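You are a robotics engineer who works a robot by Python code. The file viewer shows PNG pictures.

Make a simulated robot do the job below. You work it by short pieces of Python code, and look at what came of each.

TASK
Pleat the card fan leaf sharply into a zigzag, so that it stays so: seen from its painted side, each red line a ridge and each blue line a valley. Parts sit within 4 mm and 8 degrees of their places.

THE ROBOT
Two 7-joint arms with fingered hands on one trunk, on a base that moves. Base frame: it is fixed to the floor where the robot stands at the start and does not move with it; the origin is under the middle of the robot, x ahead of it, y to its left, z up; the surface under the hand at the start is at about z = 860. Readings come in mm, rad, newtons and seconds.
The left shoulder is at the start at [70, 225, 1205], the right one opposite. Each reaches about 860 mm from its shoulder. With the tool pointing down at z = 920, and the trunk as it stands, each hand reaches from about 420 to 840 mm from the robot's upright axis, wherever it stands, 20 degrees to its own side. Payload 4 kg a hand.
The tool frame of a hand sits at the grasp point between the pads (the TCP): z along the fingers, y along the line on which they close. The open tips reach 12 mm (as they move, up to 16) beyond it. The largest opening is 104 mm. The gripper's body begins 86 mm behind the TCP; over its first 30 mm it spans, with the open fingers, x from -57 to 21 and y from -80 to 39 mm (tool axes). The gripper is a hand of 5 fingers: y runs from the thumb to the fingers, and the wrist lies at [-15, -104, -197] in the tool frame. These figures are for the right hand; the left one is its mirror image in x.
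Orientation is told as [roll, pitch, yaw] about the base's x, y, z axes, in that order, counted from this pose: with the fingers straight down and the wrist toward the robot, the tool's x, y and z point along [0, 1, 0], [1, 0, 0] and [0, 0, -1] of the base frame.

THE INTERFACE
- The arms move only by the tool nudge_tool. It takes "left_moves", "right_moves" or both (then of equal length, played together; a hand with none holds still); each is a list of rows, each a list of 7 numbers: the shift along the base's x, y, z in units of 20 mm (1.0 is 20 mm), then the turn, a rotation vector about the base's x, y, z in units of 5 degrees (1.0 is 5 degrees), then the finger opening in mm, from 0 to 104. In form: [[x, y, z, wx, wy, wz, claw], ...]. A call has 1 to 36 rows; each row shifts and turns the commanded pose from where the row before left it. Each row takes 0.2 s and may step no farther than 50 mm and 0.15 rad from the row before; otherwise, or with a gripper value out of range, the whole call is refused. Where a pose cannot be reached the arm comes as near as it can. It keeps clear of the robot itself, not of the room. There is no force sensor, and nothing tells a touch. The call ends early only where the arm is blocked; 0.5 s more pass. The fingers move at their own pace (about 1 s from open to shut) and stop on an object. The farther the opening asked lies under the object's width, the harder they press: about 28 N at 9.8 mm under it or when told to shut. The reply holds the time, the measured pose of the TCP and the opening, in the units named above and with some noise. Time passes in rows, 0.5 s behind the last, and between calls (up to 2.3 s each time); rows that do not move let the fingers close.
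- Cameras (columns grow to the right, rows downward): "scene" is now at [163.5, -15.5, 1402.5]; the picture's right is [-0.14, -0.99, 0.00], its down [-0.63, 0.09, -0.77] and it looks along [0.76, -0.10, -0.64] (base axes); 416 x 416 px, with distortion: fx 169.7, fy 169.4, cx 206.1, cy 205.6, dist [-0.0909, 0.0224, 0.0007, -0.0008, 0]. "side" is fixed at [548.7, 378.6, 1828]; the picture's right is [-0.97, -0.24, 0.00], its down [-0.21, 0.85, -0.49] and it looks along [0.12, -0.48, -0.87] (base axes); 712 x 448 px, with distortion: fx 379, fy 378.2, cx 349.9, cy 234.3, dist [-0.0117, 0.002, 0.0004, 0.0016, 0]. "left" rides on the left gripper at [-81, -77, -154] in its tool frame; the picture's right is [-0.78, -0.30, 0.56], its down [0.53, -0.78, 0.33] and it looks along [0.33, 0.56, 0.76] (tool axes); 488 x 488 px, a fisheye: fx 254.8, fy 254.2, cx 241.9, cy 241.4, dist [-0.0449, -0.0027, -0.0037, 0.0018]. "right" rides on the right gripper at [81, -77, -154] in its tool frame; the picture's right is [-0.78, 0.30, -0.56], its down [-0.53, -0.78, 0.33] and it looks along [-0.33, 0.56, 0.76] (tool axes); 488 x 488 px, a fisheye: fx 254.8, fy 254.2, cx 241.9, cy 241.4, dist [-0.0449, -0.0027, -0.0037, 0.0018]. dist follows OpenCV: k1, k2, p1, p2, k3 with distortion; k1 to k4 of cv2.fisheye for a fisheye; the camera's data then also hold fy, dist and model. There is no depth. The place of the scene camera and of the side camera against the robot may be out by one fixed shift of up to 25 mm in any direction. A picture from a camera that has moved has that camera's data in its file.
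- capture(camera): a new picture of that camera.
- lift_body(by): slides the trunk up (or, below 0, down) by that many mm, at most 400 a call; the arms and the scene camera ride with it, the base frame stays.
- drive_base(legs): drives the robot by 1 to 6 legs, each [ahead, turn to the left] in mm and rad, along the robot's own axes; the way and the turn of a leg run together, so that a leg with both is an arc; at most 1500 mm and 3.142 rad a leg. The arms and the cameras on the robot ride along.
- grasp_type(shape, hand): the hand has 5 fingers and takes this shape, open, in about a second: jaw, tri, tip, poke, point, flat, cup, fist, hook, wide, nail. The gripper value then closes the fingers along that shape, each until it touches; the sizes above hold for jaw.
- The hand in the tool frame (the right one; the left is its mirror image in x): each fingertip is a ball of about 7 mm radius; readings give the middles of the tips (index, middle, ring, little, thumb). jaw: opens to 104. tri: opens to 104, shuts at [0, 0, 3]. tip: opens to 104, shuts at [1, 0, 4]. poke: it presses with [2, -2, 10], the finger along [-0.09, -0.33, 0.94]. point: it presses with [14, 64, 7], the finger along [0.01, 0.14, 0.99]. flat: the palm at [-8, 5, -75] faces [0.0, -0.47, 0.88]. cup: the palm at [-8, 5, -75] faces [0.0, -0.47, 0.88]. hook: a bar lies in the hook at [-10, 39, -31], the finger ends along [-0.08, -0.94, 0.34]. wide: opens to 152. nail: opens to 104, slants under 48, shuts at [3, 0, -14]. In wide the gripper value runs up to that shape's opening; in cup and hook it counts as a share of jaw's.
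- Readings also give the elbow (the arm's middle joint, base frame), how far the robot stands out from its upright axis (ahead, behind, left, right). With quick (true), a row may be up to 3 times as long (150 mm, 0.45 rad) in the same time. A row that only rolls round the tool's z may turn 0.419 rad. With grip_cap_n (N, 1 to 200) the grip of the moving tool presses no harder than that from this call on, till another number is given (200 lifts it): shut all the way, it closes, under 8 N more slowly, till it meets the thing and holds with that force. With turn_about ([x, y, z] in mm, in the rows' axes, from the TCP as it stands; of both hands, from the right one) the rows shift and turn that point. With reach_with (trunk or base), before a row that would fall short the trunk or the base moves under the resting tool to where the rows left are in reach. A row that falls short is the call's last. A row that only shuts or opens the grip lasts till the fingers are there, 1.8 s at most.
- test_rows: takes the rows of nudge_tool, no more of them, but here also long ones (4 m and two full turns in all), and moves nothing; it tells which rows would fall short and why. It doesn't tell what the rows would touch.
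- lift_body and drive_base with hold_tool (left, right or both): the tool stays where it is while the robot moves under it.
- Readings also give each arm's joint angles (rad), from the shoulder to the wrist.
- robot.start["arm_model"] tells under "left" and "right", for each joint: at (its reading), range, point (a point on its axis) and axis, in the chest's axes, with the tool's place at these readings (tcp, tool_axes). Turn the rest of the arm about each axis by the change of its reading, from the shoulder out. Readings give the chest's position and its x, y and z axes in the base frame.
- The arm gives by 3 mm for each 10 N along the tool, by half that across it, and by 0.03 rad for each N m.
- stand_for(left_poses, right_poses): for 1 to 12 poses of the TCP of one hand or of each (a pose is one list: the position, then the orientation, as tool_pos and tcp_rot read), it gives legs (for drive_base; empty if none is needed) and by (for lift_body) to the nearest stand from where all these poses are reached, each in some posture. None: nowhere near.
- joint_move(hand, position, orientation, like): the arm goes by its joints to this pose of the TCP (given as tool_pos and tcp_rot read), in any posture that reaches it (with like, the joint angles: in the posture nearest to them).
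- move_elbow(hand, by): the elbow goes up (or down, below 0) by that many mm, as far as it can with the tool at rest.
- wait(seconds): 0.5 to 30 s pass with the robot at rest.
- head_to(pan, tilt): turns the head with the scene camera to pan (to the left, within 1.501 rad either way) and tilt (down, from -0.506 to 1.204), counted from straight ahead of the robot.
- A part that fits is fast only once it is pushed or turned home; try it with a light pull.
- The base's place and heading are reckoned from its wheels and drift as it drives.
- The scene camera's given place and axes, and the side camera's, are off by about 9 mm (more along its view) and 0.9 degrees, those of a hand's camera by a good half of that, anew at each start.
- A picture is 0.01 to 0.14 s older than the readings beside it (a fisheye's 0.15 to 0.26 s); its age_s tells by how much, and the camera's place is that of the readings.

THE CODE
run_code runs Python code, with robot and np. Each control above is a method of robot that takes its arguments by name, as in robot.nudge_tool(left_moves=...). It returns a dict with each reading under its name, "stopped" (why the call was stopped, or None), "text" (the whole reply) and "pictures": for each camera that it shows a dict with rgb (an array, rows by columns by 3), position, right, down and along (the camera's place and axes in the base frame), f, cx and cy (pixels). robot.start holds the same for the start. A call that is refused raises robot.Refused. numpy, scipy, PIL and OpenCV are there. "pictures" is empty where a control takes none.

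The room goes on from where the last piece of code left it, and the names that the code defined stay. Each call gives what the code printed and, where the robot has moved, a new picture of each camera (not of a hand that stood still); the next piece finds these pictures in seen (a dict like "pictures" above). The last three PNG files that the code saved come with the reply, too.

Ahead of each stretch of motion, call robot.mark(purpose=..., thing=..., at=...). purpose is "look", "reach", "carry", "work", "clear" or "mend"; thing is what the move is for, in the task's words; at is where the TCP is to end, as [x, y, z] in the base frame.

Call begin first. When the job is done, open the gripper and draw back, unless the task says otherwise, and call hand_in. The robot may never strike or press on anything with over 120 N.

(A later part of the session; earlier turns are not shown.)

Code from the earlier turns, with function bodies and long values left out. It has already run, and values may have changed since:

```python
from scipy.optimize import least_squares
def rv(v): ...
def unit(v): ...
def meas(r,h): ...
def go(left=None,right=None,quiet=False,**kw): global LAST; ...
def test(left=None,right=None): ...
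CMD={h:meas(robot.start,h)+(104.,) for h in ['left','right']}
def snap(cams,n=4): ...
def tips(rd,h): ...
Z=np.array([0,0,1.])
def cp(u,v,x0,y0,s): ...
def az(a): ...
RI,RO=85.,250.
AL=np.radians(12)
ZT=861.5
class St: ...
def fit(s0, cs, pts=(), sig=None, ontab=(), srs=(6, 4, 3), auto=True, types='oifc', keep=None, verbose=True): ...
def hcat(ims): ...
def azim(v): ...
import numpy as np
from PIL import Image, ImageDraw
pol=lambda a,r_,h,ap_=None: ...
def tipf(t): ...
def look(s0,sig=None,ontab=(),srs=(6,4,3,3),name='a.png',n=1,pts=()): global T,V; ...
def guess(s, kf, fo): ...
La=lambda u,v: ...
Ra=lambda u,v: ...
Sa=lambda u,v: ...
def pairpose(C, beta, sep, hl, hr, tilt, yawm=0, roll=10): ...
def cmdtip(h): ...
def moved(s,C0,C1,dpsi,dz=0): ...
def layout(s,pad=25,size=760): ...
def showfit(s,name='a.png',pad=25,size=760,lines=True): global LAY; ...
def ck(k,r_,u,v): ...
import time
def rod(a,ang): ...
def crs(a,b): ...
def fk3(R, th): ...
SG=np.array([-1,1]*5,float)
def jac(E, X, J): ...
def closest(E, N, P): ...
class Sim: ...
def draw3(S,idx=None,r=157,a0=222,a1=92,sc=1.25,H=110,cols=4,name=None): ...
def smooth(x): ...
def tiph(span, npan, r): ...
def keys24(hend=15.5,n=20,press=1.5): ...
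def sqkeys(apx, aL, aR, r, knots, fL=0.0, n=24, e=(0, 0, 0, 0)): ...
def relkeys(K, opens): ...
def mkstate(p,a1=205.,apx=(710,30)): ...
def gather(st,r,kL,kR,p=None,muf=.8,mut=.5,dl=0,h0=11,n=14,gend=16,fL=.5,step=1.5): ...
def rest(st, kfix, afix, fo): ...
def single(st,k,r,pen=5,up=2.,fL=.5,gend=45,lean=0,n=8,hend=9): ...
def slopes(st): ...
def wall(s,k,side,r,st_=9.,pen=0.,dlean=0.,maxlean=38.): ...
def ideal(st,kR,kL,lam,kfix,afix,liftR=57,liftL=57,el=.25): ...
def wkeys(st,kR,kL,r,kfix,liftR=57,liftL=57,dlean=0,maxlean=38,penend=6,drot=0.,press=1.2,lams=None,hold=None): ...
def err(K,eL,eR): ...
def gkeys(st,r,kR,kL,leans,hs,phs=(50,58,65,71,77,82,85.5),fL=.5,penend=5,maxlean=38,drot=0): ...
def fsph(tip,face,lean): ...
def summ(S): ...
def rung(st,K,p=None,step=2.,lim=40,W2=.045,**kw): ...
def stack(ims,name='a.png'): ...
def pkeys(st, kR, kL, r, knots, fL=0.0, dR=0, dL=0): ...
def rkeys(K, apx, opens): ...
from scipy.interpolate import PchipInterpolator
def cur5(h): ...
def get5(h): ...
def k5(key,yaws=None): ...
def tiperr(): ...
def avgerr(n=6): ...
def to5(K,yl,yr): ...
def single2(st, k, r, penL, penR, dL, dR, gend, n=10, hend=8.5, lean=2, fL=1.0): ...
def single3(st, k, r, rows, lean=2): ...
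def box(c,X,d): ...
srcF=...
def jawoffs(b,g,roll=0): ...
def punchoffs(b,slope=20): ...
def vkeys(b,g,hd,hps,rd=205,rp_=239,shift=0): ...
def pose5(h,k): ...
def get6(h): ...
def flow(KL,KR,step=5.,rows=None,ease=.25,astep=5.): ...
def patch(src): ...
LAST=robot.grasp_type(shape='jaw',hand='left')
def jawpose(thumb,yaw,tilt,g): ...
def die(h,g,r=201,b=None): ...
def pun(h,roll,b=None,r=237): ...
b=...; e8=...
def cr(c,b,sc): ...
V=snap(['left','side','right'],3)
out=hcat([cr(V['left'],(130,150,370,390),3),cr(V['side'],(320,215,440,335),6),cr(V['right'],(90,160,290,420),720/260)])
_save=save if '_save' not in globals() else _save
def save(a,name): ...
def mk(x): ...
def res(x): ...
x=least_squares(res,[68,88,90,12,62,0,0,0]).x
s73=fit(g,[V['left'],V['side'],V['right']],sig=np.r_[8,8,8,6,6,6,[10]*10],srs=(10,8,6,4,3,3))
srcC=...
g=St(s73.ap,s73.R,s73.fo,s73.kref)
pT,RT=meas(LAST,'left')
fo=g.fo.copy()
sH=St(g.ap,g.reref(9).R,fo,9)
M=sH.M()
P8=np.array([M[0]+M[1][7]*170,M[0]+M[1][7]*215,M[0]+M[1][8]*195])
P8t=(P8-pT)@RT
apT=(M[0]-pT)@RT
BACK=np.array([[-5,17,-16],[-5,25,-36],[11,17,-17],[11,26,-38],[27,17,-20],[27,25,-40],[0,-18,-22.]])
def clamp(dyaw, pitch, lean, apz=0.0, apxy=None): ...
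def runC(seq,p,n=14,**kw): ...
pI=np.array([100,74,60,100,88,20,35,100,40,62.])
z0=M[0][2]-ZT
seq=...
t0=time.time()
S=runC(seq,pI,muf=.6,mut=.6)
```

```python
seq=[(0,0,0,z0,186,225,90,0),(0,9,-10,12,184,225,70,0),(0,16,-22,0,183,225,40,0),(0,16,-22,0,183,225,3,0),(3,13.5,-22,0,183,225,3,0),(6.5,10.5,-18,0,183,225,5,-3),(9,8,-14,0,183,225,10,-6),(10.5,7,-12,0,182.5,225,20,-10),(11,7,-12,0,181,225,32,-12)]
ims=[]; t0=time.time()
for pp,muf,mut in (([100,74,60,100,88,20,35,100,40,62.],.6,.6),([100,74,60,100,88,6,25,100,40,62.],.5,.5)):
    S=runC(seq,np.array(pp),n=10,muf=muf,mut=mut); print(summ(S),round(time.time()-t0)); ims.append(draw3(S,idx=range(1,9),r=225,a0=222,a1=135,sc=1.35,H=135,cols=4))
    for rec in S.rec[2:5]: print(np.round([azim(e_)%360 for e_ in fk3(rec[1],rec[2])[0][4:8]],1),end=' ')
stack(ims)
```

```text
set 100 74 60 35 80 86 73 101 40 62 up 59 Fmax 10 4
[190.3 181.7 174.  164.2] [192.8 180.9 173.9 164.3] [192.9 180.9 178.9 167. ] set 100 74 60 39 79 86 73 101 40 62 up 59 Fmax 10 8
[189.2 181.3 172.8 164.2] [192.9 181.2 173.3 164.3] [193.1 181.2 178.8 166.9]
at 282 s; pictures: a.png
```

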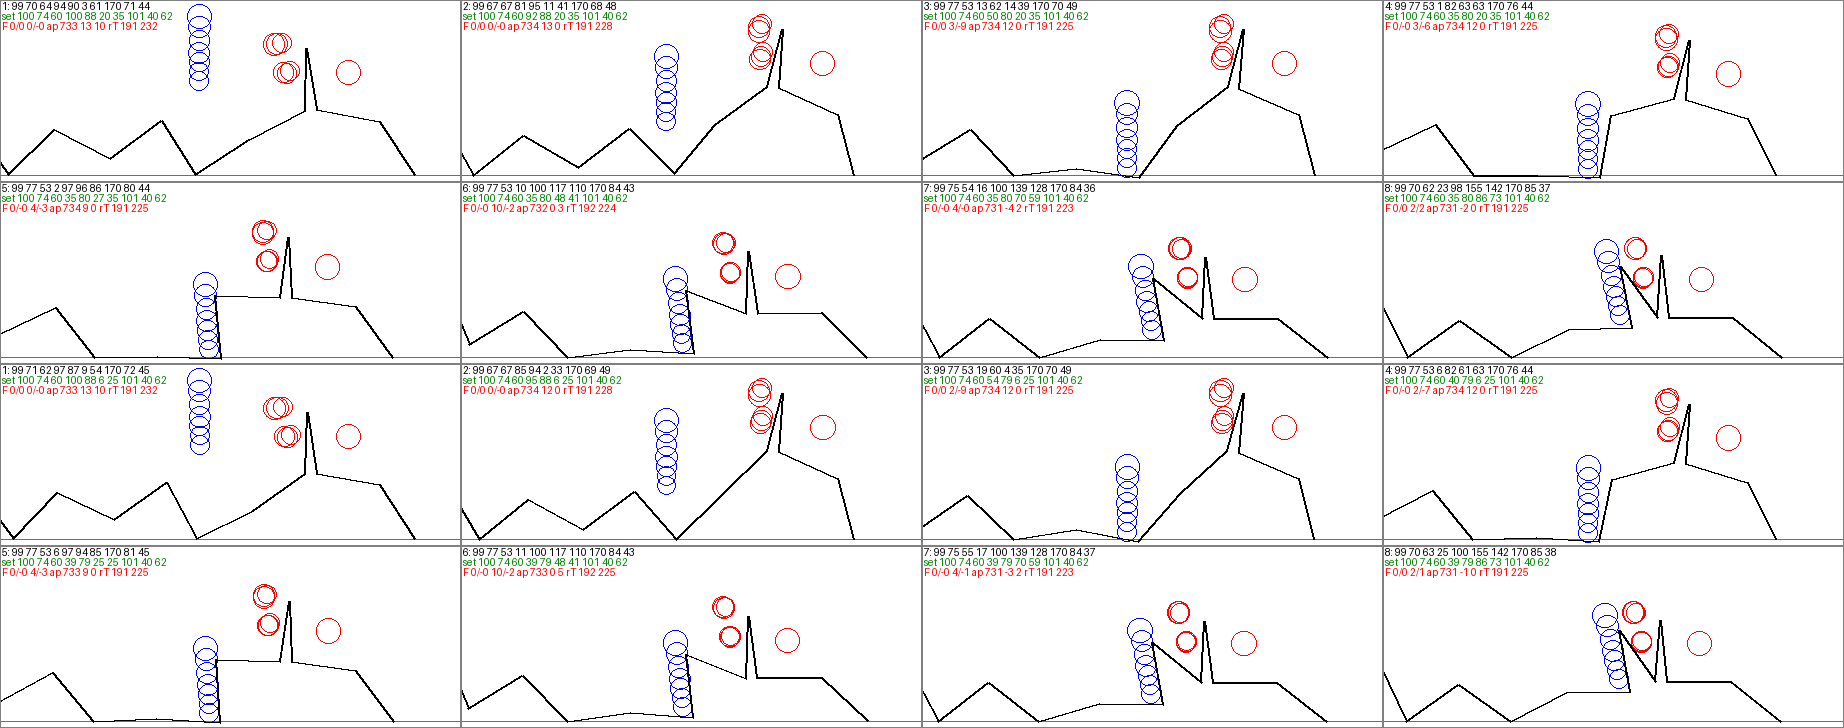

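```python
def solve_clamp(a5,al6,c6,lean,lift,r=225):
    w=2*r*np.sin(AL/2); x=w*(np.cos(np.radians(al6))+np.cos(np.radians(al6-c6))); z=w*(np.sin(np.radians(al6))+np.sin(np.radians(al6-c6)))+lift
    def f(q):
        pc,Rc_=clamp(q[0],q[1],lean); P=pc+P8t@Rc_.T; e=unit(P[1]-P[0]); return [np.radians(a5-azim(e)%360)*r*np.sqrt(1-(z/r)**2/2)-x,e[2]*r-z]
    return least_squares(f,[3,10]).x
def mkseq(a5,rows,r=225):
    out=[]
    for al6,c6,lean,lift,s_,pen,tl in rows:
        dy,pt=solve_clamp(a5,al6,c6,lean,lift,r); t=np.radians(al6); x=s_*np.cos(t)-(7.4-pen)*np.sin(t); h=lift+s_*np.sin(t)+(7.4-pen)*np.cos(t)
        out.append((dy,pt,lean,0,a5-np.degrees(x/r),np.sqrt(r*r-h*h),h,tl))
    return out
rowsC=[(55,8,-20,0,8,0,0),(60,45,-20,0,8,.5,0),(64,80,-17,0,9,1,0),(72,105,-16,4,10,1.5,-2),(80,128,-17,18,12,2,-5),(87,146,-20,32,14,3,-8),(90,156,-22,38,14,5,-10)]
pre=[(0,0,0,z0,186,225,90,0),(0,9,-10,12,184,225,70,0)]
ims=[]; t0=time.time()
for pp,muf,mut,a5 in (([100,74,60,100,88,20,35,100,40,62.],.6,.6,181.2),([100,74,60,100,88,6,25,100,40,62.],.5,.5,181.2),([100,74,60,100,88,12,45,100,40,62.],.8,.4,182)):
    sq=mkseq(a5,rowsC); s0=list(sq[0]); s0[6]=35
    S=runC(pre+[s0]+sq,np.array(pp),n=10,muf=muf,mut=mut); print(summ(S),round(time.time()-t0)); ims.append(draw3(S,idx=range(2,10),r=225,a0=222,a1=135,sc=1.35,H=125,cols=4))
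print(np.round(sq,1)); stack(ims)
```

```text
set 100 74 60 76 88 90 69 101 47 62 up 65 Fmax 4 5
set 100 74 60 90 88 6 25 101 45 62 up 65 Fmax 1 9
set 100 74 60 77 88 90 69 101 42 62 up 65 Fmax 4 13
[[  2.6  18.  -20.    0.  182.4 224.7  10.8   0. ]
 [  0.3  12.7 -20.    0.  182.5 224.8  10.4   0. ]
 [  1.3   6.7 -17.    0.  182.5 224.7  10.9   0. ]
 [  4.4   5.2 -16.    0.  182.6 224.5  15.3  -2. ]
 [  8.    6.7 -17.    0.  182.8 222.9  30.8  -5. ]
 [ 11.3   8.9 -20.    0.  182.9 220.2  46.2  -8. ]
 [ 13.3   9.7 -22.    0.  182.6 218.9  52.  -10. ]]
at 282 s; pictures: a.png
```

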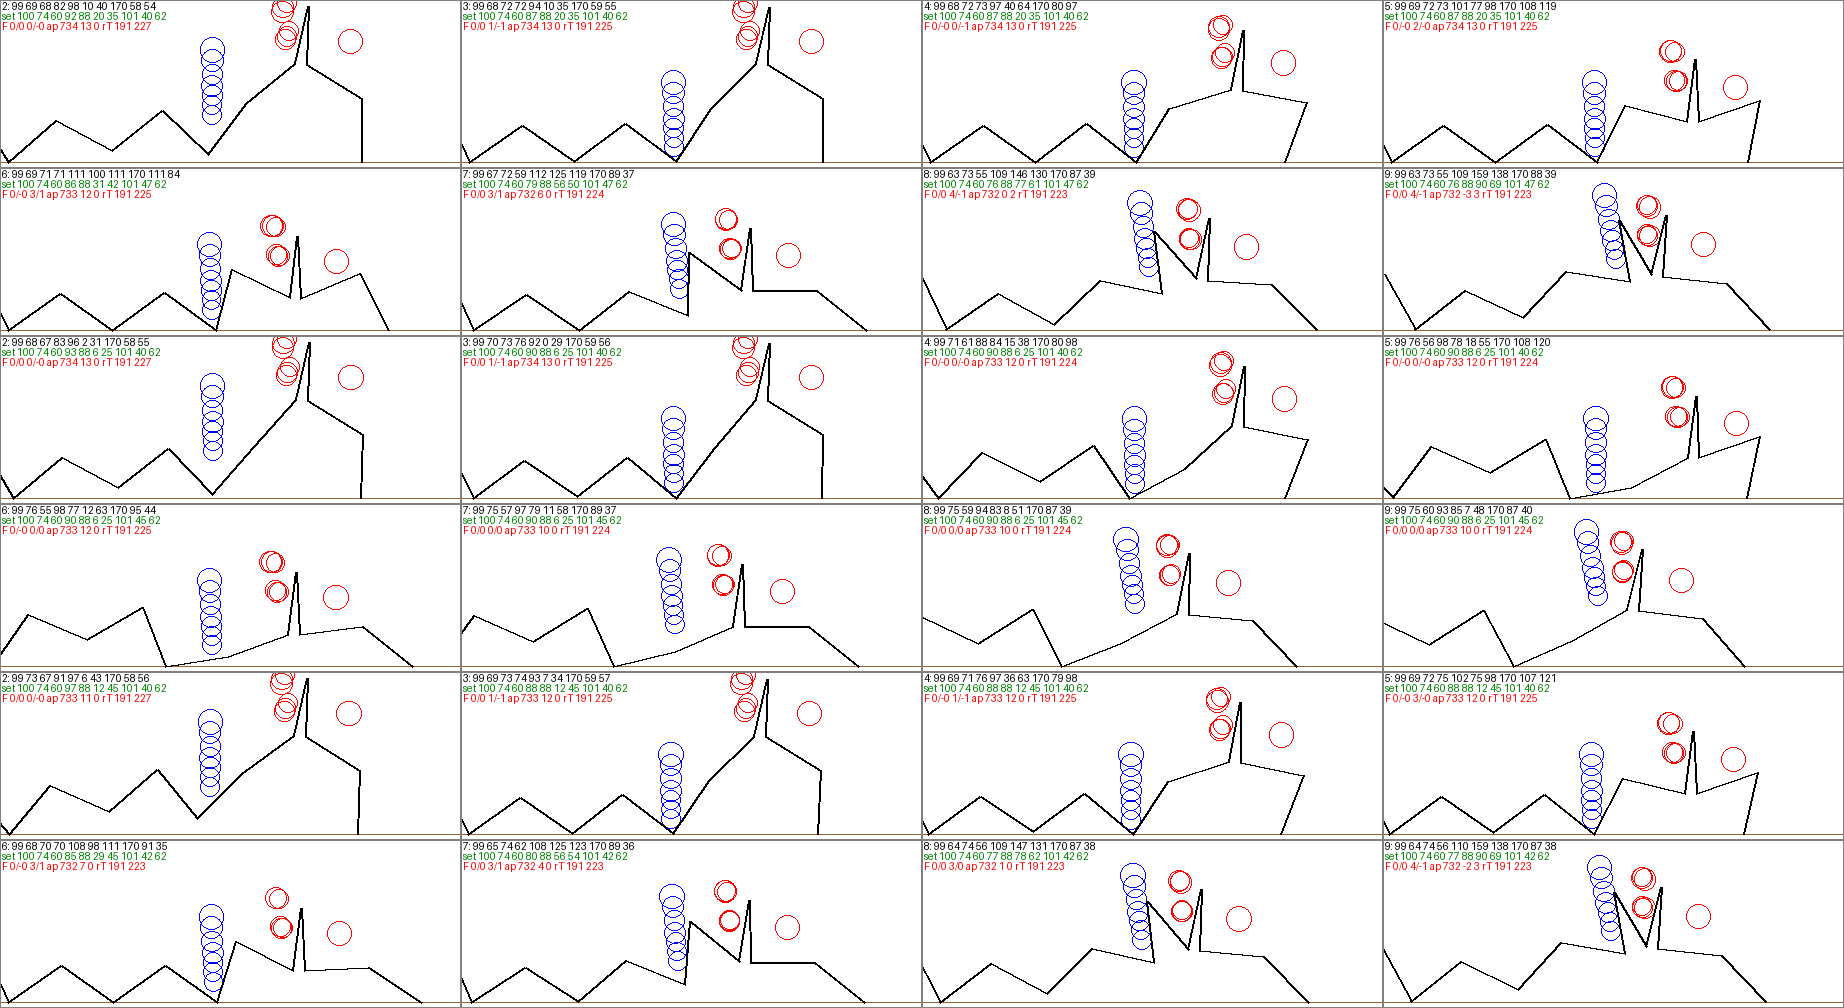

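```python
ap=np.r_[M[0][:2],ZT]; sq=mkseq(181.2,rowsC)
dL=meas(LAST,'left')[0]-CMD['left'][0]; dR_=meas(LAST,'left')[1]@CMD['left'][1].T
def Lpose(x):
    pc,Rc_=clamp(*x[:4]); return (pc-dL,dR_.T@Rc_,0.)
def Lflow(xs,rows,x0):
    t=np.r_[0,np.cumsum(rows)]; X=PchipInterpolator(t,np.vstack([x0[:4]]+[x[:4] for x in xs]))(np.arange(1,int(round(t[-1]))+1)*t[-1]/round(t[-1])); return [Lpose(x) for x in X]
x0=(0,0,0,z0); x1=(2.6,18,-26,0)
PL=Lflow([(1,9,-12,12),x1],[5,6],x0)
KR=[np.r_[pol(170,276,44),75,3,66],np.r_[pol(179,268,52),83,7,40],np.r_[pol(183,244,50),89,11,18],np.r_[pol(183,226,38),91,12,10]]
_,PR=flow([get6('right')]*4,KR,rows=[3.6,4.4,3.8,2.6]); t=test(PL,PR); print(len(PL),len(PR),t[:300]); assert t.startswith('every')
robot.mark(purpose='mend',thing='card fan leaf, tilt the pinched ridge and bring the right tip over the valley behind the flattened third ridge',at=[float(x) for x in PR[-1][0]])
go(PL,PR); print(np.round(LAST['left_fingertips'],1).tolist(), np.round(tips(LAST,'right')[0]-cmdtip('right'),1))
S=runC([(0,0,0,z0,186,225,90,0),(1,9,-12,12,184,225,70,0),x1+(183,226,38,4)],pI,n=10,muf=.6,mut=.6); S.st().info()
s74=look(S.st(),sig=np.r_[8,8,6,6,6,6,[10]*10],srs=(10,8,6,4,3,3))
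```

```text
11 17 every row is in reach
left fingertips at the last pose, as now bent (base frame): [[558.0, 54.0, 939.0], [573.0, 50.0, 935.0], [589.0, 47.0, 932.0], [607.0, 46.0, 937.0], [566.0, 67.0, 933.0]]
right fingertips at the last pose, as now bent (base frame): [[508.0, -1.0, 900.0], [522.0, -57.0, 973.0], 
left pos [566.9  62.4 936.8] rpy [-19.7 -24.2 -98.9] grip 4.6 err [ 1.2  0.6 -0. ] [ 0.4 -0.3  0.2] q [ 1.41  0.37 -1.3   0.82  2.44 -1.63 -1.19]
right pos [521.7 -63.8 914.7] rpy [-9.7 12.3 91.6] grip 96.0 err [-1.2 -4.2  2. ] [-0.3  0.3  0.5] q [ 1.17  0.45 -0.9   1.72  1.34 -1.63 -0.58]
[[-1.6, 8.5, 3.4], [11.8, 6.4, 1.7], [27.3, 6.0, -1.5], [42.2, 7.2, -12.1], [1.5, -6.5, 2.5]] [-1.4 -5.6 -1.6]
apex [734.   12.8 861.5] edge_d 257.4 folds [-99.4  71.2 -68.8  85.5 -99.3  12.3 -37.2 170.5 -63.3  51.8]
 azim [-132.3 -139.4 -147.9 -158.6 -167.8 -176.2  176.5  166.7  162.9  164.6  154.5  154.1]
 z_out [ 42.   -0.   37.   13.4  47.4  10.   51.2  82.6 128.   81.   51.9  -0. ]
 z_in [14.3 -0.  12.6  4.5 16.1  3.4 17.4 28.1 43.5 27.5 17.6 -0. ]
 d_out [69.  47.7 32.5 14.9 12.7  8.2 17.3 37.  62.3 39.6 52.6 48.9]
apex [745.9  24.7 867.3] edge_d 270.8 folds [ -78.8   56.9 -115.7  107.7  -96.3   51.5  -45.8  173.9  -69.5   69.3]
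 azim [-130.2 -136.5 -147.8 -157.3 -159.8 -170.2 -175.3  172.5  165.1  171.4  163.5  169.5]
 z_out [ 51.6   7.1  24.6  -7.4  43.6  17.2  64.2  74.4 114.2  71.6  32.3 -13.1]
 z_in [21.4  6.2 12.2  1.3 18.7  9.7 25.7 29.1 42.7 28.2 14.8 -0.6]
 d_out [88.6 68.3 44.1 29.7 29.6 21.2 28.  38.6 62.7 39.2 43.8 33.9]
 sd folds [5.9 7.1 4.8 6.5 5.9 3.3 4.  2.  3.  2.3] rms 1.3 [10, 16, 12]
r 198 az 170.9 h 76.4 ['P8 n=5.2 s0=17.1 s1=24.3', 'P9 n=-7.7 s0=23.7 s1=17.8']
r 243 az 187.2 h 36.4 ['P6 n=-1.8 s0=22.3 s1=28.5']
at 286 s; pictures: scene, right, left, side, a.png
```

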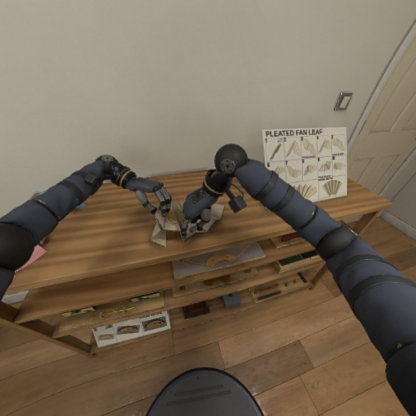

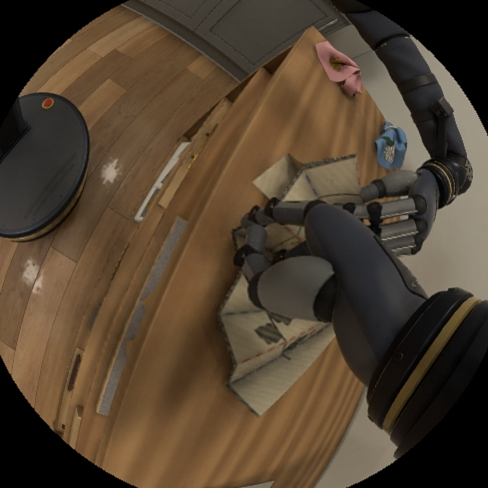

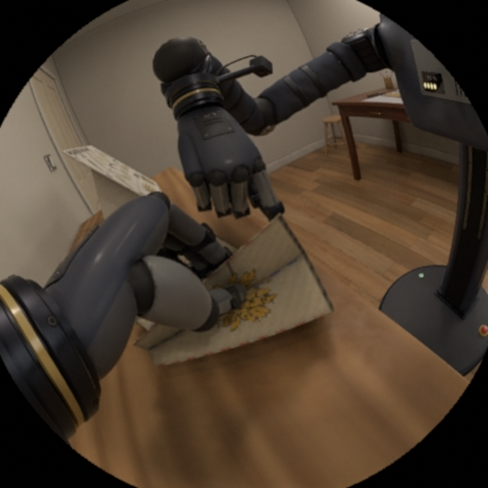

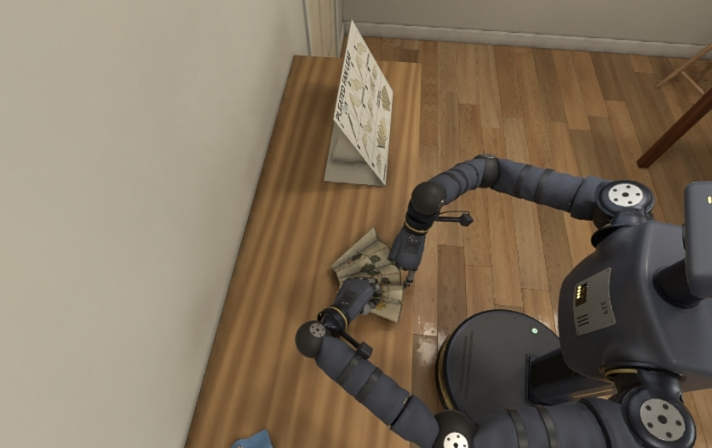

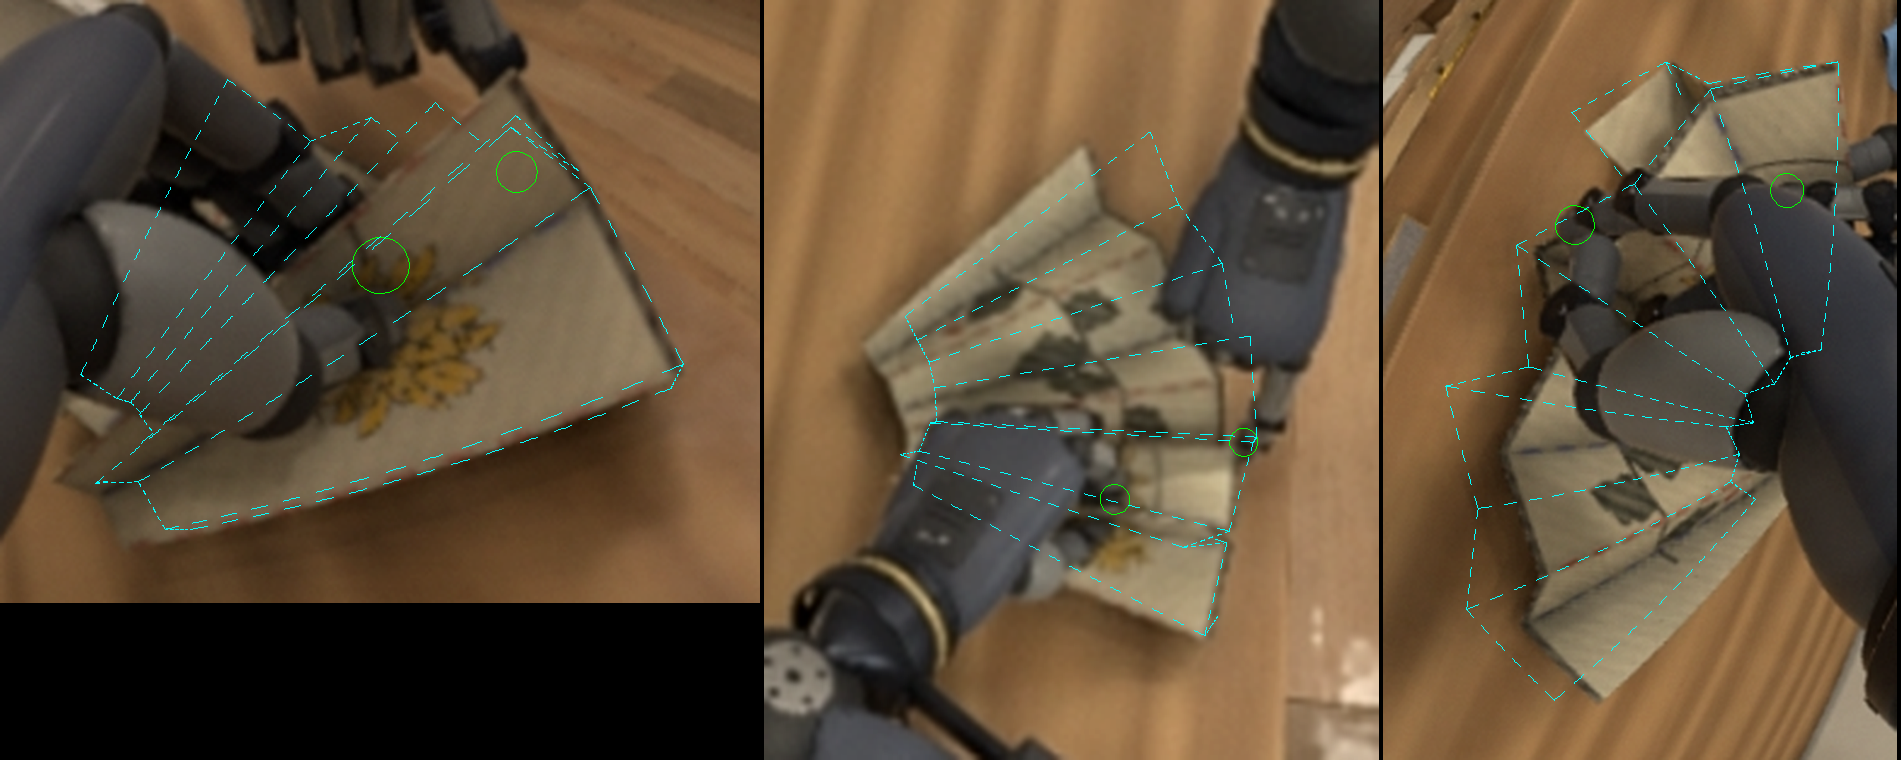

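```python
V=snap(['left','side','right','scene'],3); s74.C=[V['left'],V['side'],V['right']]
BX=[('left',(120,200,350,380),3.0),('side',(322,220,422,330),6.2),('right',(205,140,385,425),2.4)]
ims=[cr(V[n],b_,sc) for n,b_,sc in BX]; out=hcat(ims); print(out.shape,[i.shape for i in ims]); save(out,'a.png')
save(cr(V['scene'],(135,165,245,260),8),'b.png')
```

```text
(684, 1754, 3) [(540, 690, 3), (682, 620, 3), (684, 432, 3)]
at 286 s; pictures: a.png, b.png
```

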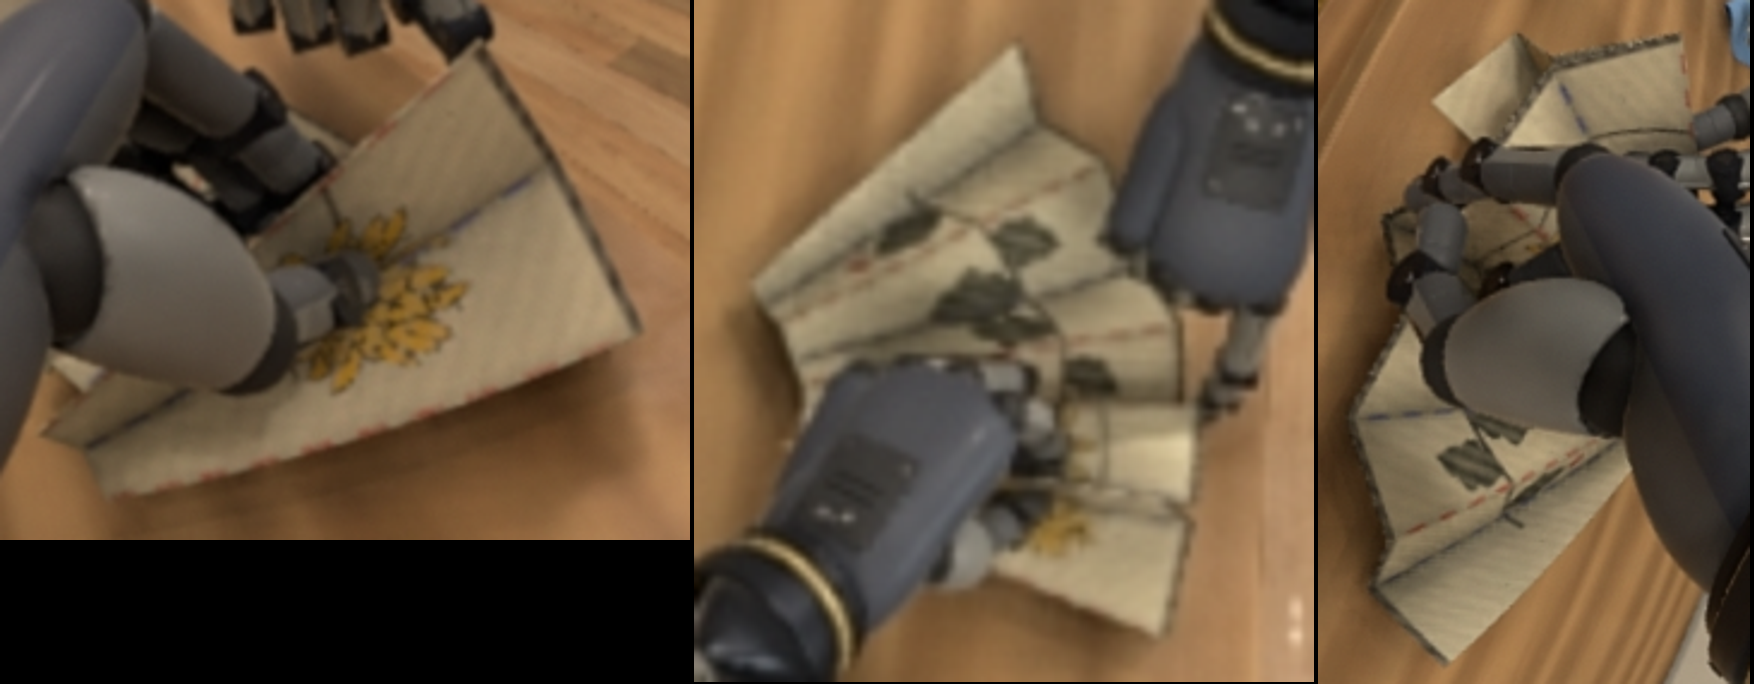

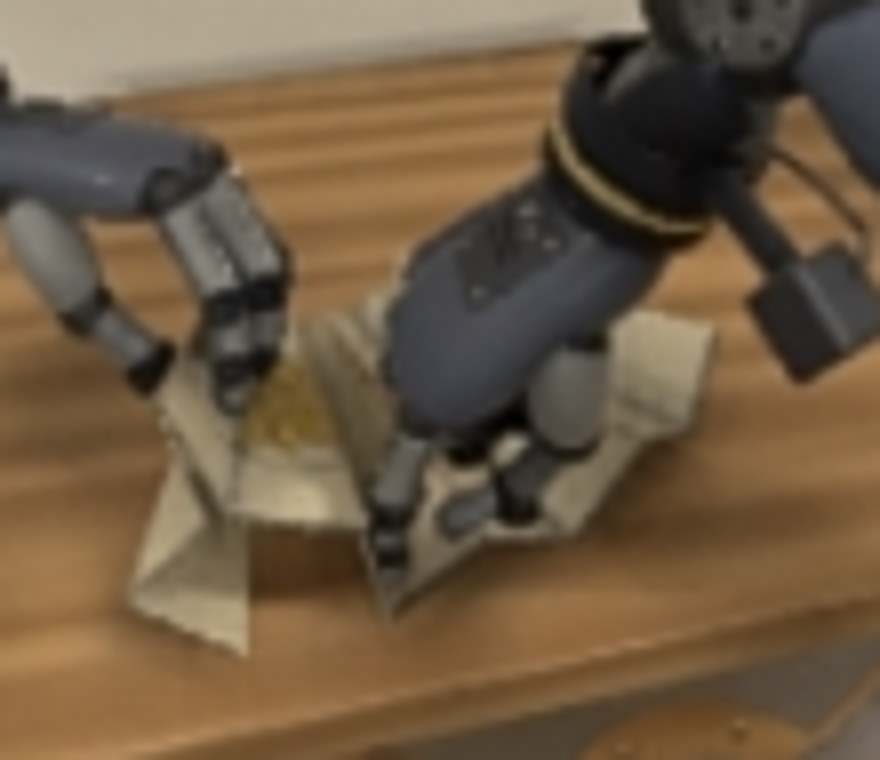

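```python
X0=[0,694,1318]
def ck2(i,k,r_,u,v): b_=BX[i][1]; return (i,k,r_,cp(u-X0[i],v,b_[0],b_[1],BX[i][2]))
pts=[ck2(0,8,RO,483,42),ck2(0,8,RI,40,435),ck2(0,9,RO,553,158),ck2(0,9,RI,85,450),ck2(0,10,RO,641,333),ck2(0,10,RI,108,497),
     ck2(1,0,RO,1017,45),ck2(1,0,RI,752,288),ck2(1,1,RO,1035,122),ck2(1,2,RO,1102,163),ck2(1,2,RI,782,324),ck2(1,4,RO,1176,322),ck2(1,6,RO,1197,400),ck2(1,7,RO,1190,505),ck2(1,10,RO,1165,637),
     ck2(2,11,RO,1432,102),ck2(2,10,RO,1520,33),ck2(2,7,RO,1556,68),ck2(2,8,RO,1680,34),ck2(2,5,RO,1383,215),ck2(2,3,RO,1350,417),ck2(2,2,RO,1392,540),ck2(2,1,RO,1370,590),ck2(2,0,RO,1448,662)]
g=S.st(); g=St(g.ap+[25,10,0],g.R,g.fo,g.kref)
g=fit(g,[V['left'],V['side'],V['right']],pts=pts,sig=np.r_[30,30,20,20,20,20,[30]*10],auto=False)
s74=fit(g,[V['left'],V['side'],V['right']],pts=pts,sig=np.r_[5,5,5,4,4,4,[8]*10],srs=(4,3,3)); showfit(s74); print(np.round(tips(LAST,'right')-Z*ZT,1).tolist(), np.round(LAST['right_fingertips'][0],1))
```

```text
apex [754.2  52.7 892.6] edge_d 282.7 folds [-103.4   65.6  -62.5   72.1 -116.8   59.6  -47.3  170.6  -59.5   87.9]
 azim [-122.4 -127.2 -136.8 -147.4 -157.2 -166.9 -168.8  180.   175.2  178.1  169.5  177.6]
 z_out [ 40.9  -7.   24.6   0.4  30.9   0.3  51.9  70.7 117.3  68.1  31.7  -6.7]
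 z_in [34.4 18.1 28.9 20.7 31.  20.6 38.2 44.6 60.4 43.7 31.3 18.2]
 d_out [122.  108.7  79.6  57.8  41.5  35.8  34.1  38.1  53.6  38.9  45.1  39.3]
 sd folds [1.6 2.3 2.2 1.6 1.5 2.  2.3 1.4 1.2 4. ] rms 1.23 [0, 0, 0]
 pt res [0.5 0.4 0.5 0.6 2.1 1.4 1.2 2.4 0.8 1.7 1.5 1.1 1.7 0.3 1.8 0.4 0.7 2.3 0.6 0.2 0.1 1.5 1.3 0.2]
apex [753.9  53.1 891.3] edge_d 282.5 folds [-102.3   64.9  -62.9   73.2 -117.1   60.6  -47.5  169.9  -59.7   88.7]
 azim [-122.5 -127.4 -137.  -147.7 -157.4 -167.  -168.9  179.7  174.6  177.7  169.1  177.5]
 z_out [ 41.7  -5.9  25.6   1.8  33.    1.9  53.6  71.1 117.2  68.2  31.5  -6.1]
 z_in [33.9 17.7 28.4 20.3 30.9 20.3 37.9 43.9 59.5 42.9 30.4 17.6]
 d_out [121.8 107.5  78.7  56.8  41.   35.1  34.1  38.2  54.2  39.1  45.4  38.9]
 sd folds [1.3 1.6 1.9 1.2 1.3 1.6 1.9 1.2 1.  3.4] rms 1.11 [8, 28, 29]
 pt res [0.5 0.6 0.9 0.8 2.  1.1 0.9 1.8 1.2 1.3 0.9 1.2 2.2 1.2 2.7 0.4 0.9 2.1 0.8 0.3 0.6 2.1 0.3 0.9]
r 197 az 179.7 h 76.4 ['P7 n=13.6 s0=45.3 s1=-4.6', 'P8 n=5.8 s0=13.2 s1=27.9', 'P9 n=-10.6 s0=26.4 s1=14.6']
r 254 az 193.3 h 36.4 ['P6 n=7.1 s0=34.2 s1=18.9']
[[506.7, -5.5, 36.4], [521.4, -58.4, 110.8], [535.2, -59.7, 120.5], [546.7, -58.3, 125.6], [498.6, -30.0, 69.7]] [13.9 60.9  1.6]
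at 286 s; pictures: a.png
```

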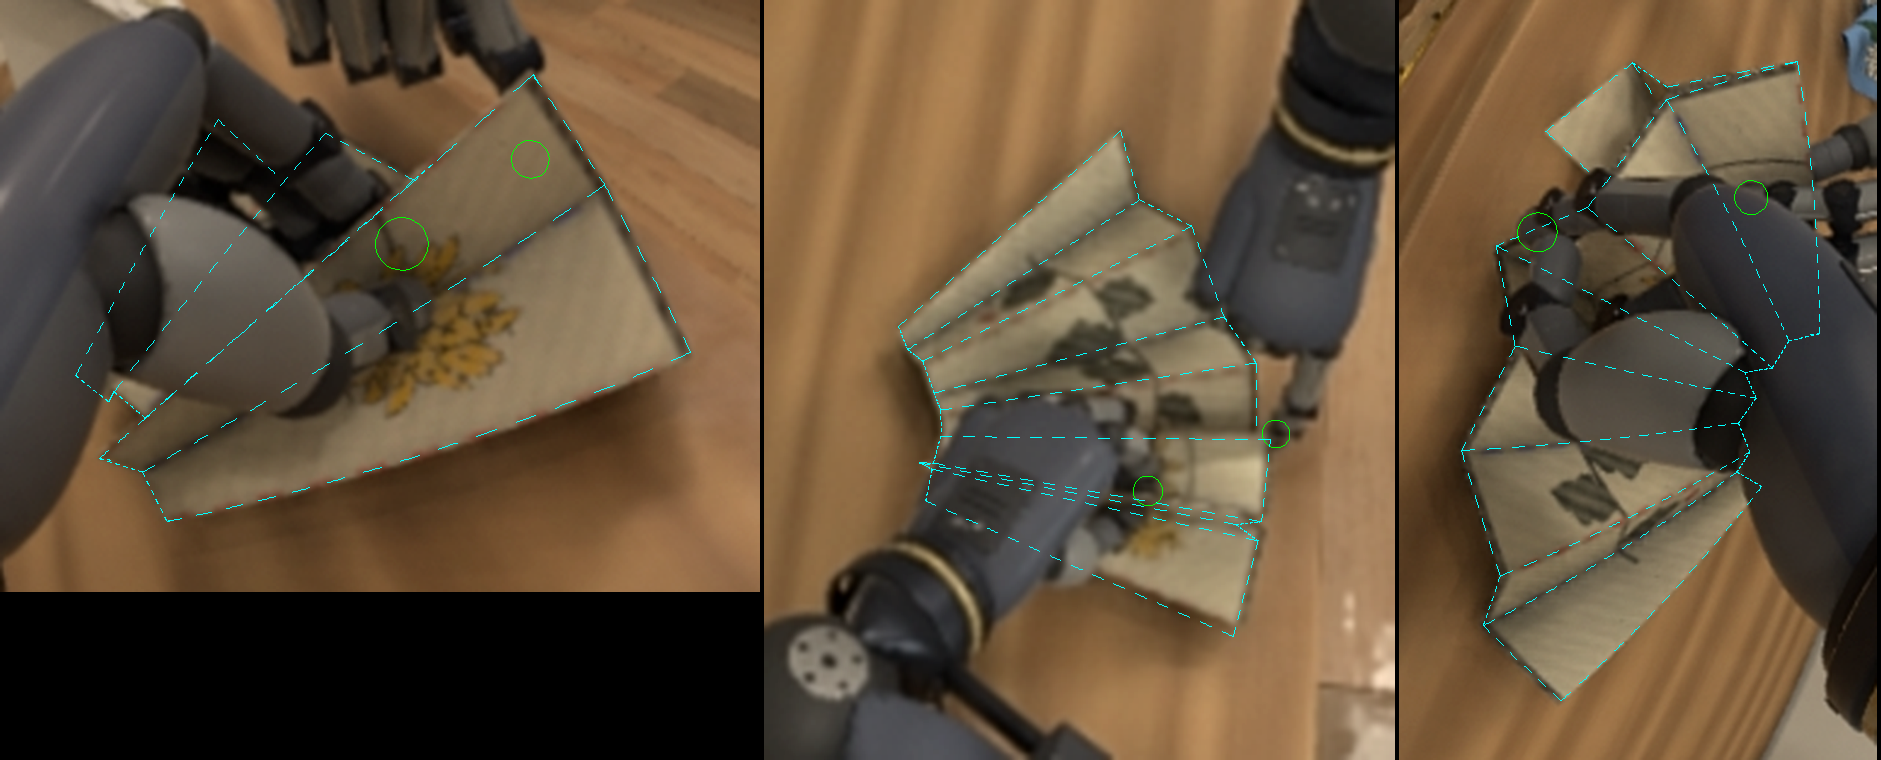

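```python
pT,RT=meas(LAST,'left'); fo=s74.fo.copy(); fo[7]=172; sH=St(s74.ap,s74.reref(9).R,fo,9); M=sH.M()
P8=np.array([M[0]+M[1][7]*170,M[0]+M[1][7]*215,M[0]+M[1][8]*195]); P8t=(P8-pT)@RT; apT=(M[0]-pT)@RT; print(np.round(P8t,1),np.round(apT,1)); z0=M[0][2]-ZT
dL=pT-CMD['left'][0]; dR_=RT@CMD['left'][1].T; ap=np.r_[M[0][:2],ZT]
def clamp(dyaw,pitch,lean,apz=0.,apxy=None):
    b_=178.5+dyaw; R=rv(az(b_)*np.radians(-lean*1.))@rv([0,0,np.radians(dyaw)])@RT; R=rv(az(b_-90)*np.radians(pitch))@R
    a_=np.r_[(M[0][:2] if apxy is None else apxy),ZT+apz]; return a_-R@apT,R
BACK=np.array([[-2,16,-16],[-3,25,-36],[11,15,-17],[11,26,-38],[27,15,-20],[27,25,-40],[0,-20,-20.]])
seqD=[(0,0,0,z0,193.3,254,36.4,0),(0,0,0,z0-2,194.2,243,30,0),(0,-.3,1,z0-10,195,228,21,0),(0,-1,2,8,195,226,16,0),(0,-2.5,4,2,193.5,226,17,-2),(0,-3.3,6,0,190.5,225,24,-5),(0,-3.3,6,0,188.3,224,30,-8),(0,-3.3,6,0,186.8,224,32,-10)]
ims=[]; t0=time.time()
for pp,muf,mut in (([100,74,60,90,90,45,35,100,35,62.],.6,.6),([100,74,60,90,90,25,25,100,45,55.],.9,.4)):
    S=runC(seqD,np.array(pp),n=10,muf=muf,mut=mut); print(summ(S),round(time.time()-t0)); ims.append(draw3(S,r=225,a0=236,a1=150,sc=1.35,H=115,cols=4))
stack(ims)
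```

```text
[[ 25.   -3.5  10.2]
 [-17.7   5.2  21.2]
 [ -4.5   1.5 -24. ]] [186.6 -36.6 -31.2]
set 100 74 60 73 90 86 62 104 35 82 up 63 Fmax 12 8
set 100 74 60 90 90 21 25 104 45 81 up 63 Fmax 2 10
at 286 s; pictures: a.png
```

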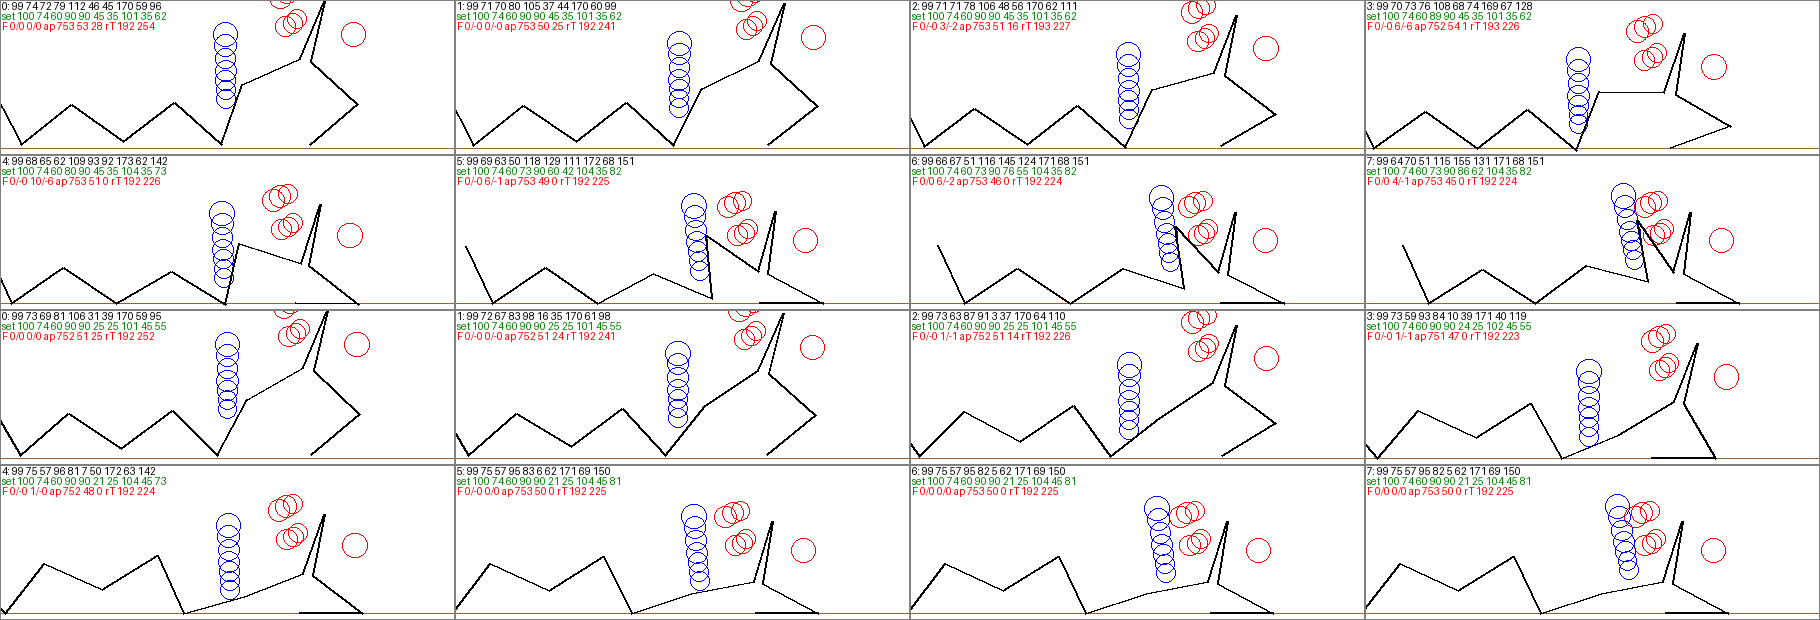

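```python
seqD=[(0,0,0,z0,193.0,254,36.4,0),(0,0,0,z0,193.4,246,23,0),(0,0,0,z0-1,193.6,229,17.5,0),(0,-.5,1,z0-14,193.4,226,15,0),(0,-1.3,2,5,192.8,226,14.5,-2),(0,-2.8,4,1,191.4,226,17,-4),(0,-3.3,6,0,189.3,225,25,-7),(0,-3.3,6,0,187.8,224,30,-9),(0,-3.3,6,0,186.6,224,32,-11)]
ims=[]; t0=time.time()
for pp,muf,mut,da,dh in (([100,74,60,90,90,45,35,100,35,62.],.6,.6,0,0),([100,74,60,90,90,20,25,100,45,55.],.9,.4,0,0),([100,74,60,90,90,20,35,100,45,55.],.5,.5,.6,2)):
    sq_=[np.array(r_)+np.r_[0,0,0,0,da,0,dh,0] for r_ in seqD]
    S=runC(sq_,np.array(pp),n=10,muf=muf,mut=mut); print(summ(S),round(time.time()-t0)); ims.append(draw3(S,idx=range(1,9),r=225,a0=236,a1=150,sc=1.35,H=105,cols=4))
stack(ims)
```

```text
set 100 74 60 73 90 87 63 104 35 82 up 63 Fmax 18 10
set 100 74 60 90 90 5 25 104 45 81 up 63 Fmax 3 13
set 100 74 60 90 90 18 35 103 45 81 up 63 Fmax 2 17
at 286 s; pictures: a.png
```

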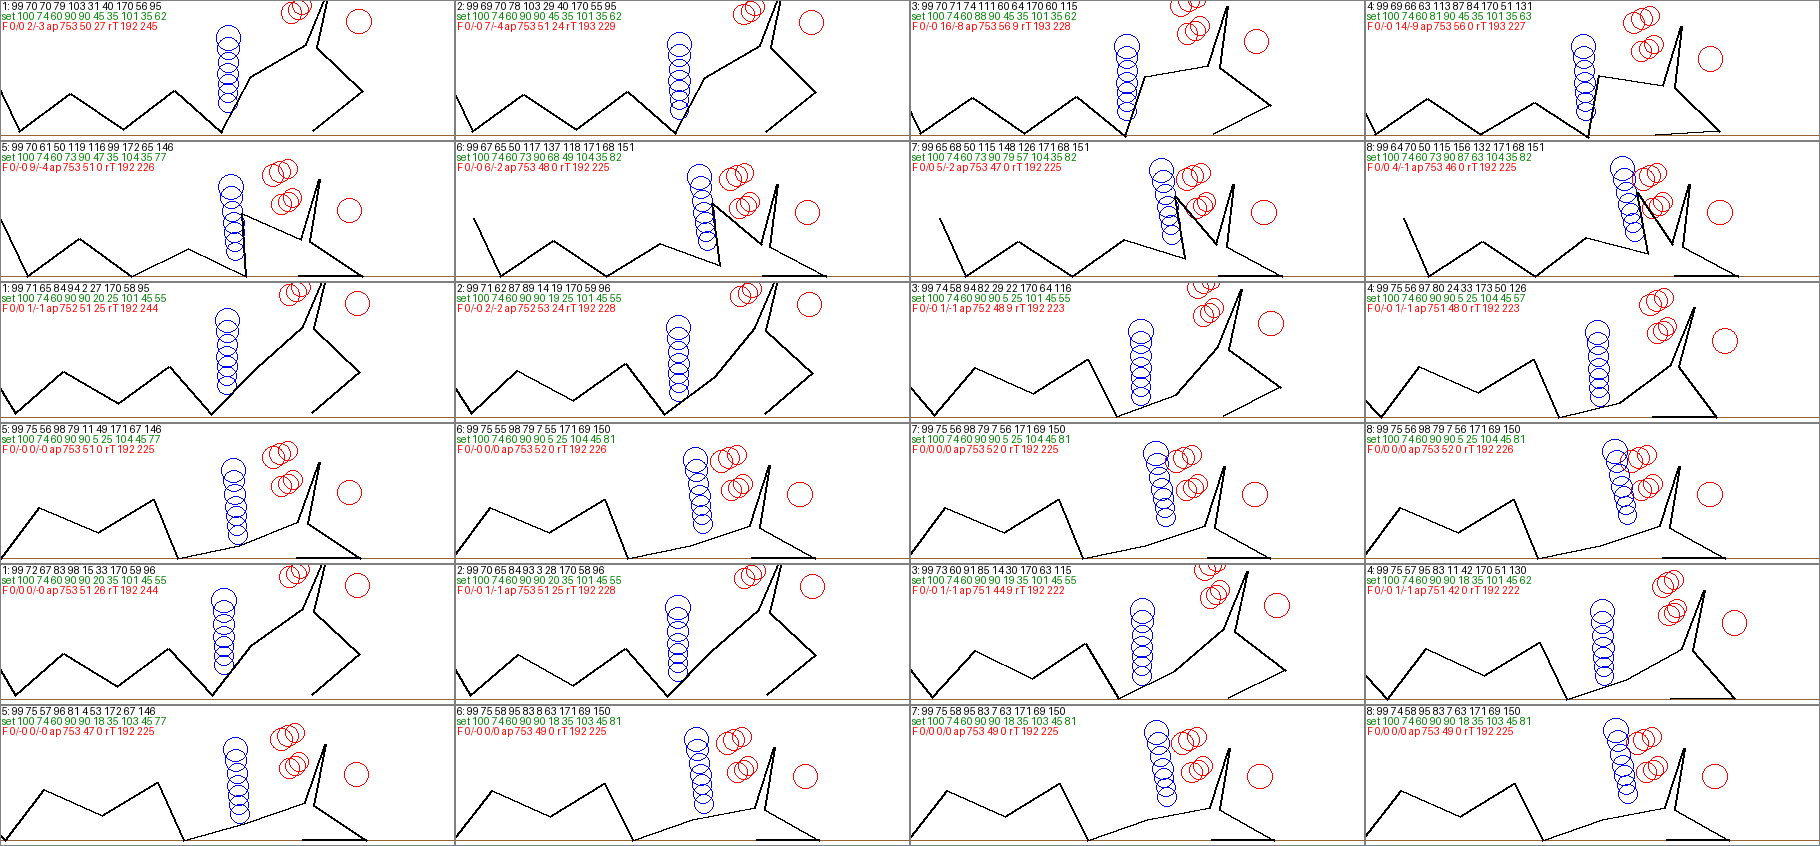

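```python
seqD=[(0,0,0,z0,192.3,250,37,0),(0,-.3,0,z0-10,192.6,244,33,0),(0,-.8,1,z0-19,192.9,236,26,0),(0,-1.5,2,4,192.8,229,20,-2),(0,-2.8,4,1,191.5,226,19,-4),(0,-3.3,6,0,189.3,225,25,-7),(0,-3.3,6,0,187.8,224,30,-9),(0,-3.3,6,0,186.6,224,32,-11)]
ims=[]; t0=time.time()
for pp,muf,mut,da,dh in (([100,74,60,90,90,45,35,100,35,62.],.6,.6,0,0),([100,74,60,90,90,20,25,100,45,55.],.9,.5,0,0),([100,74,60,90,90,20,35,100,45,55.],.6,.6,.4,1)):
    sq_=[np.array(r_)+np.r_[0,0,0,0,da,0,dh,0] for r_ in seqD]
    S=runC(sq_,np.array(pp),n=10,muf=muf,mut=mut); print(summ(S),round(time.time()-t0)); ims.append(draw3(S,r=235,a0=236,a1=150,sc=1.3,H=105,cols=4))
stack(ims)
```

```text
set 100 74 60 73 90 87 63 104 35 83 up 63 Fmax 8 6
set 100 74 60 73 90 84 60 103 45 84 up 63 Fmax 24 13
set 100 74 60 90 90 20 35 103 45 81 up 63 Fmax 1 17
at 286 s; pictures: a.png
```

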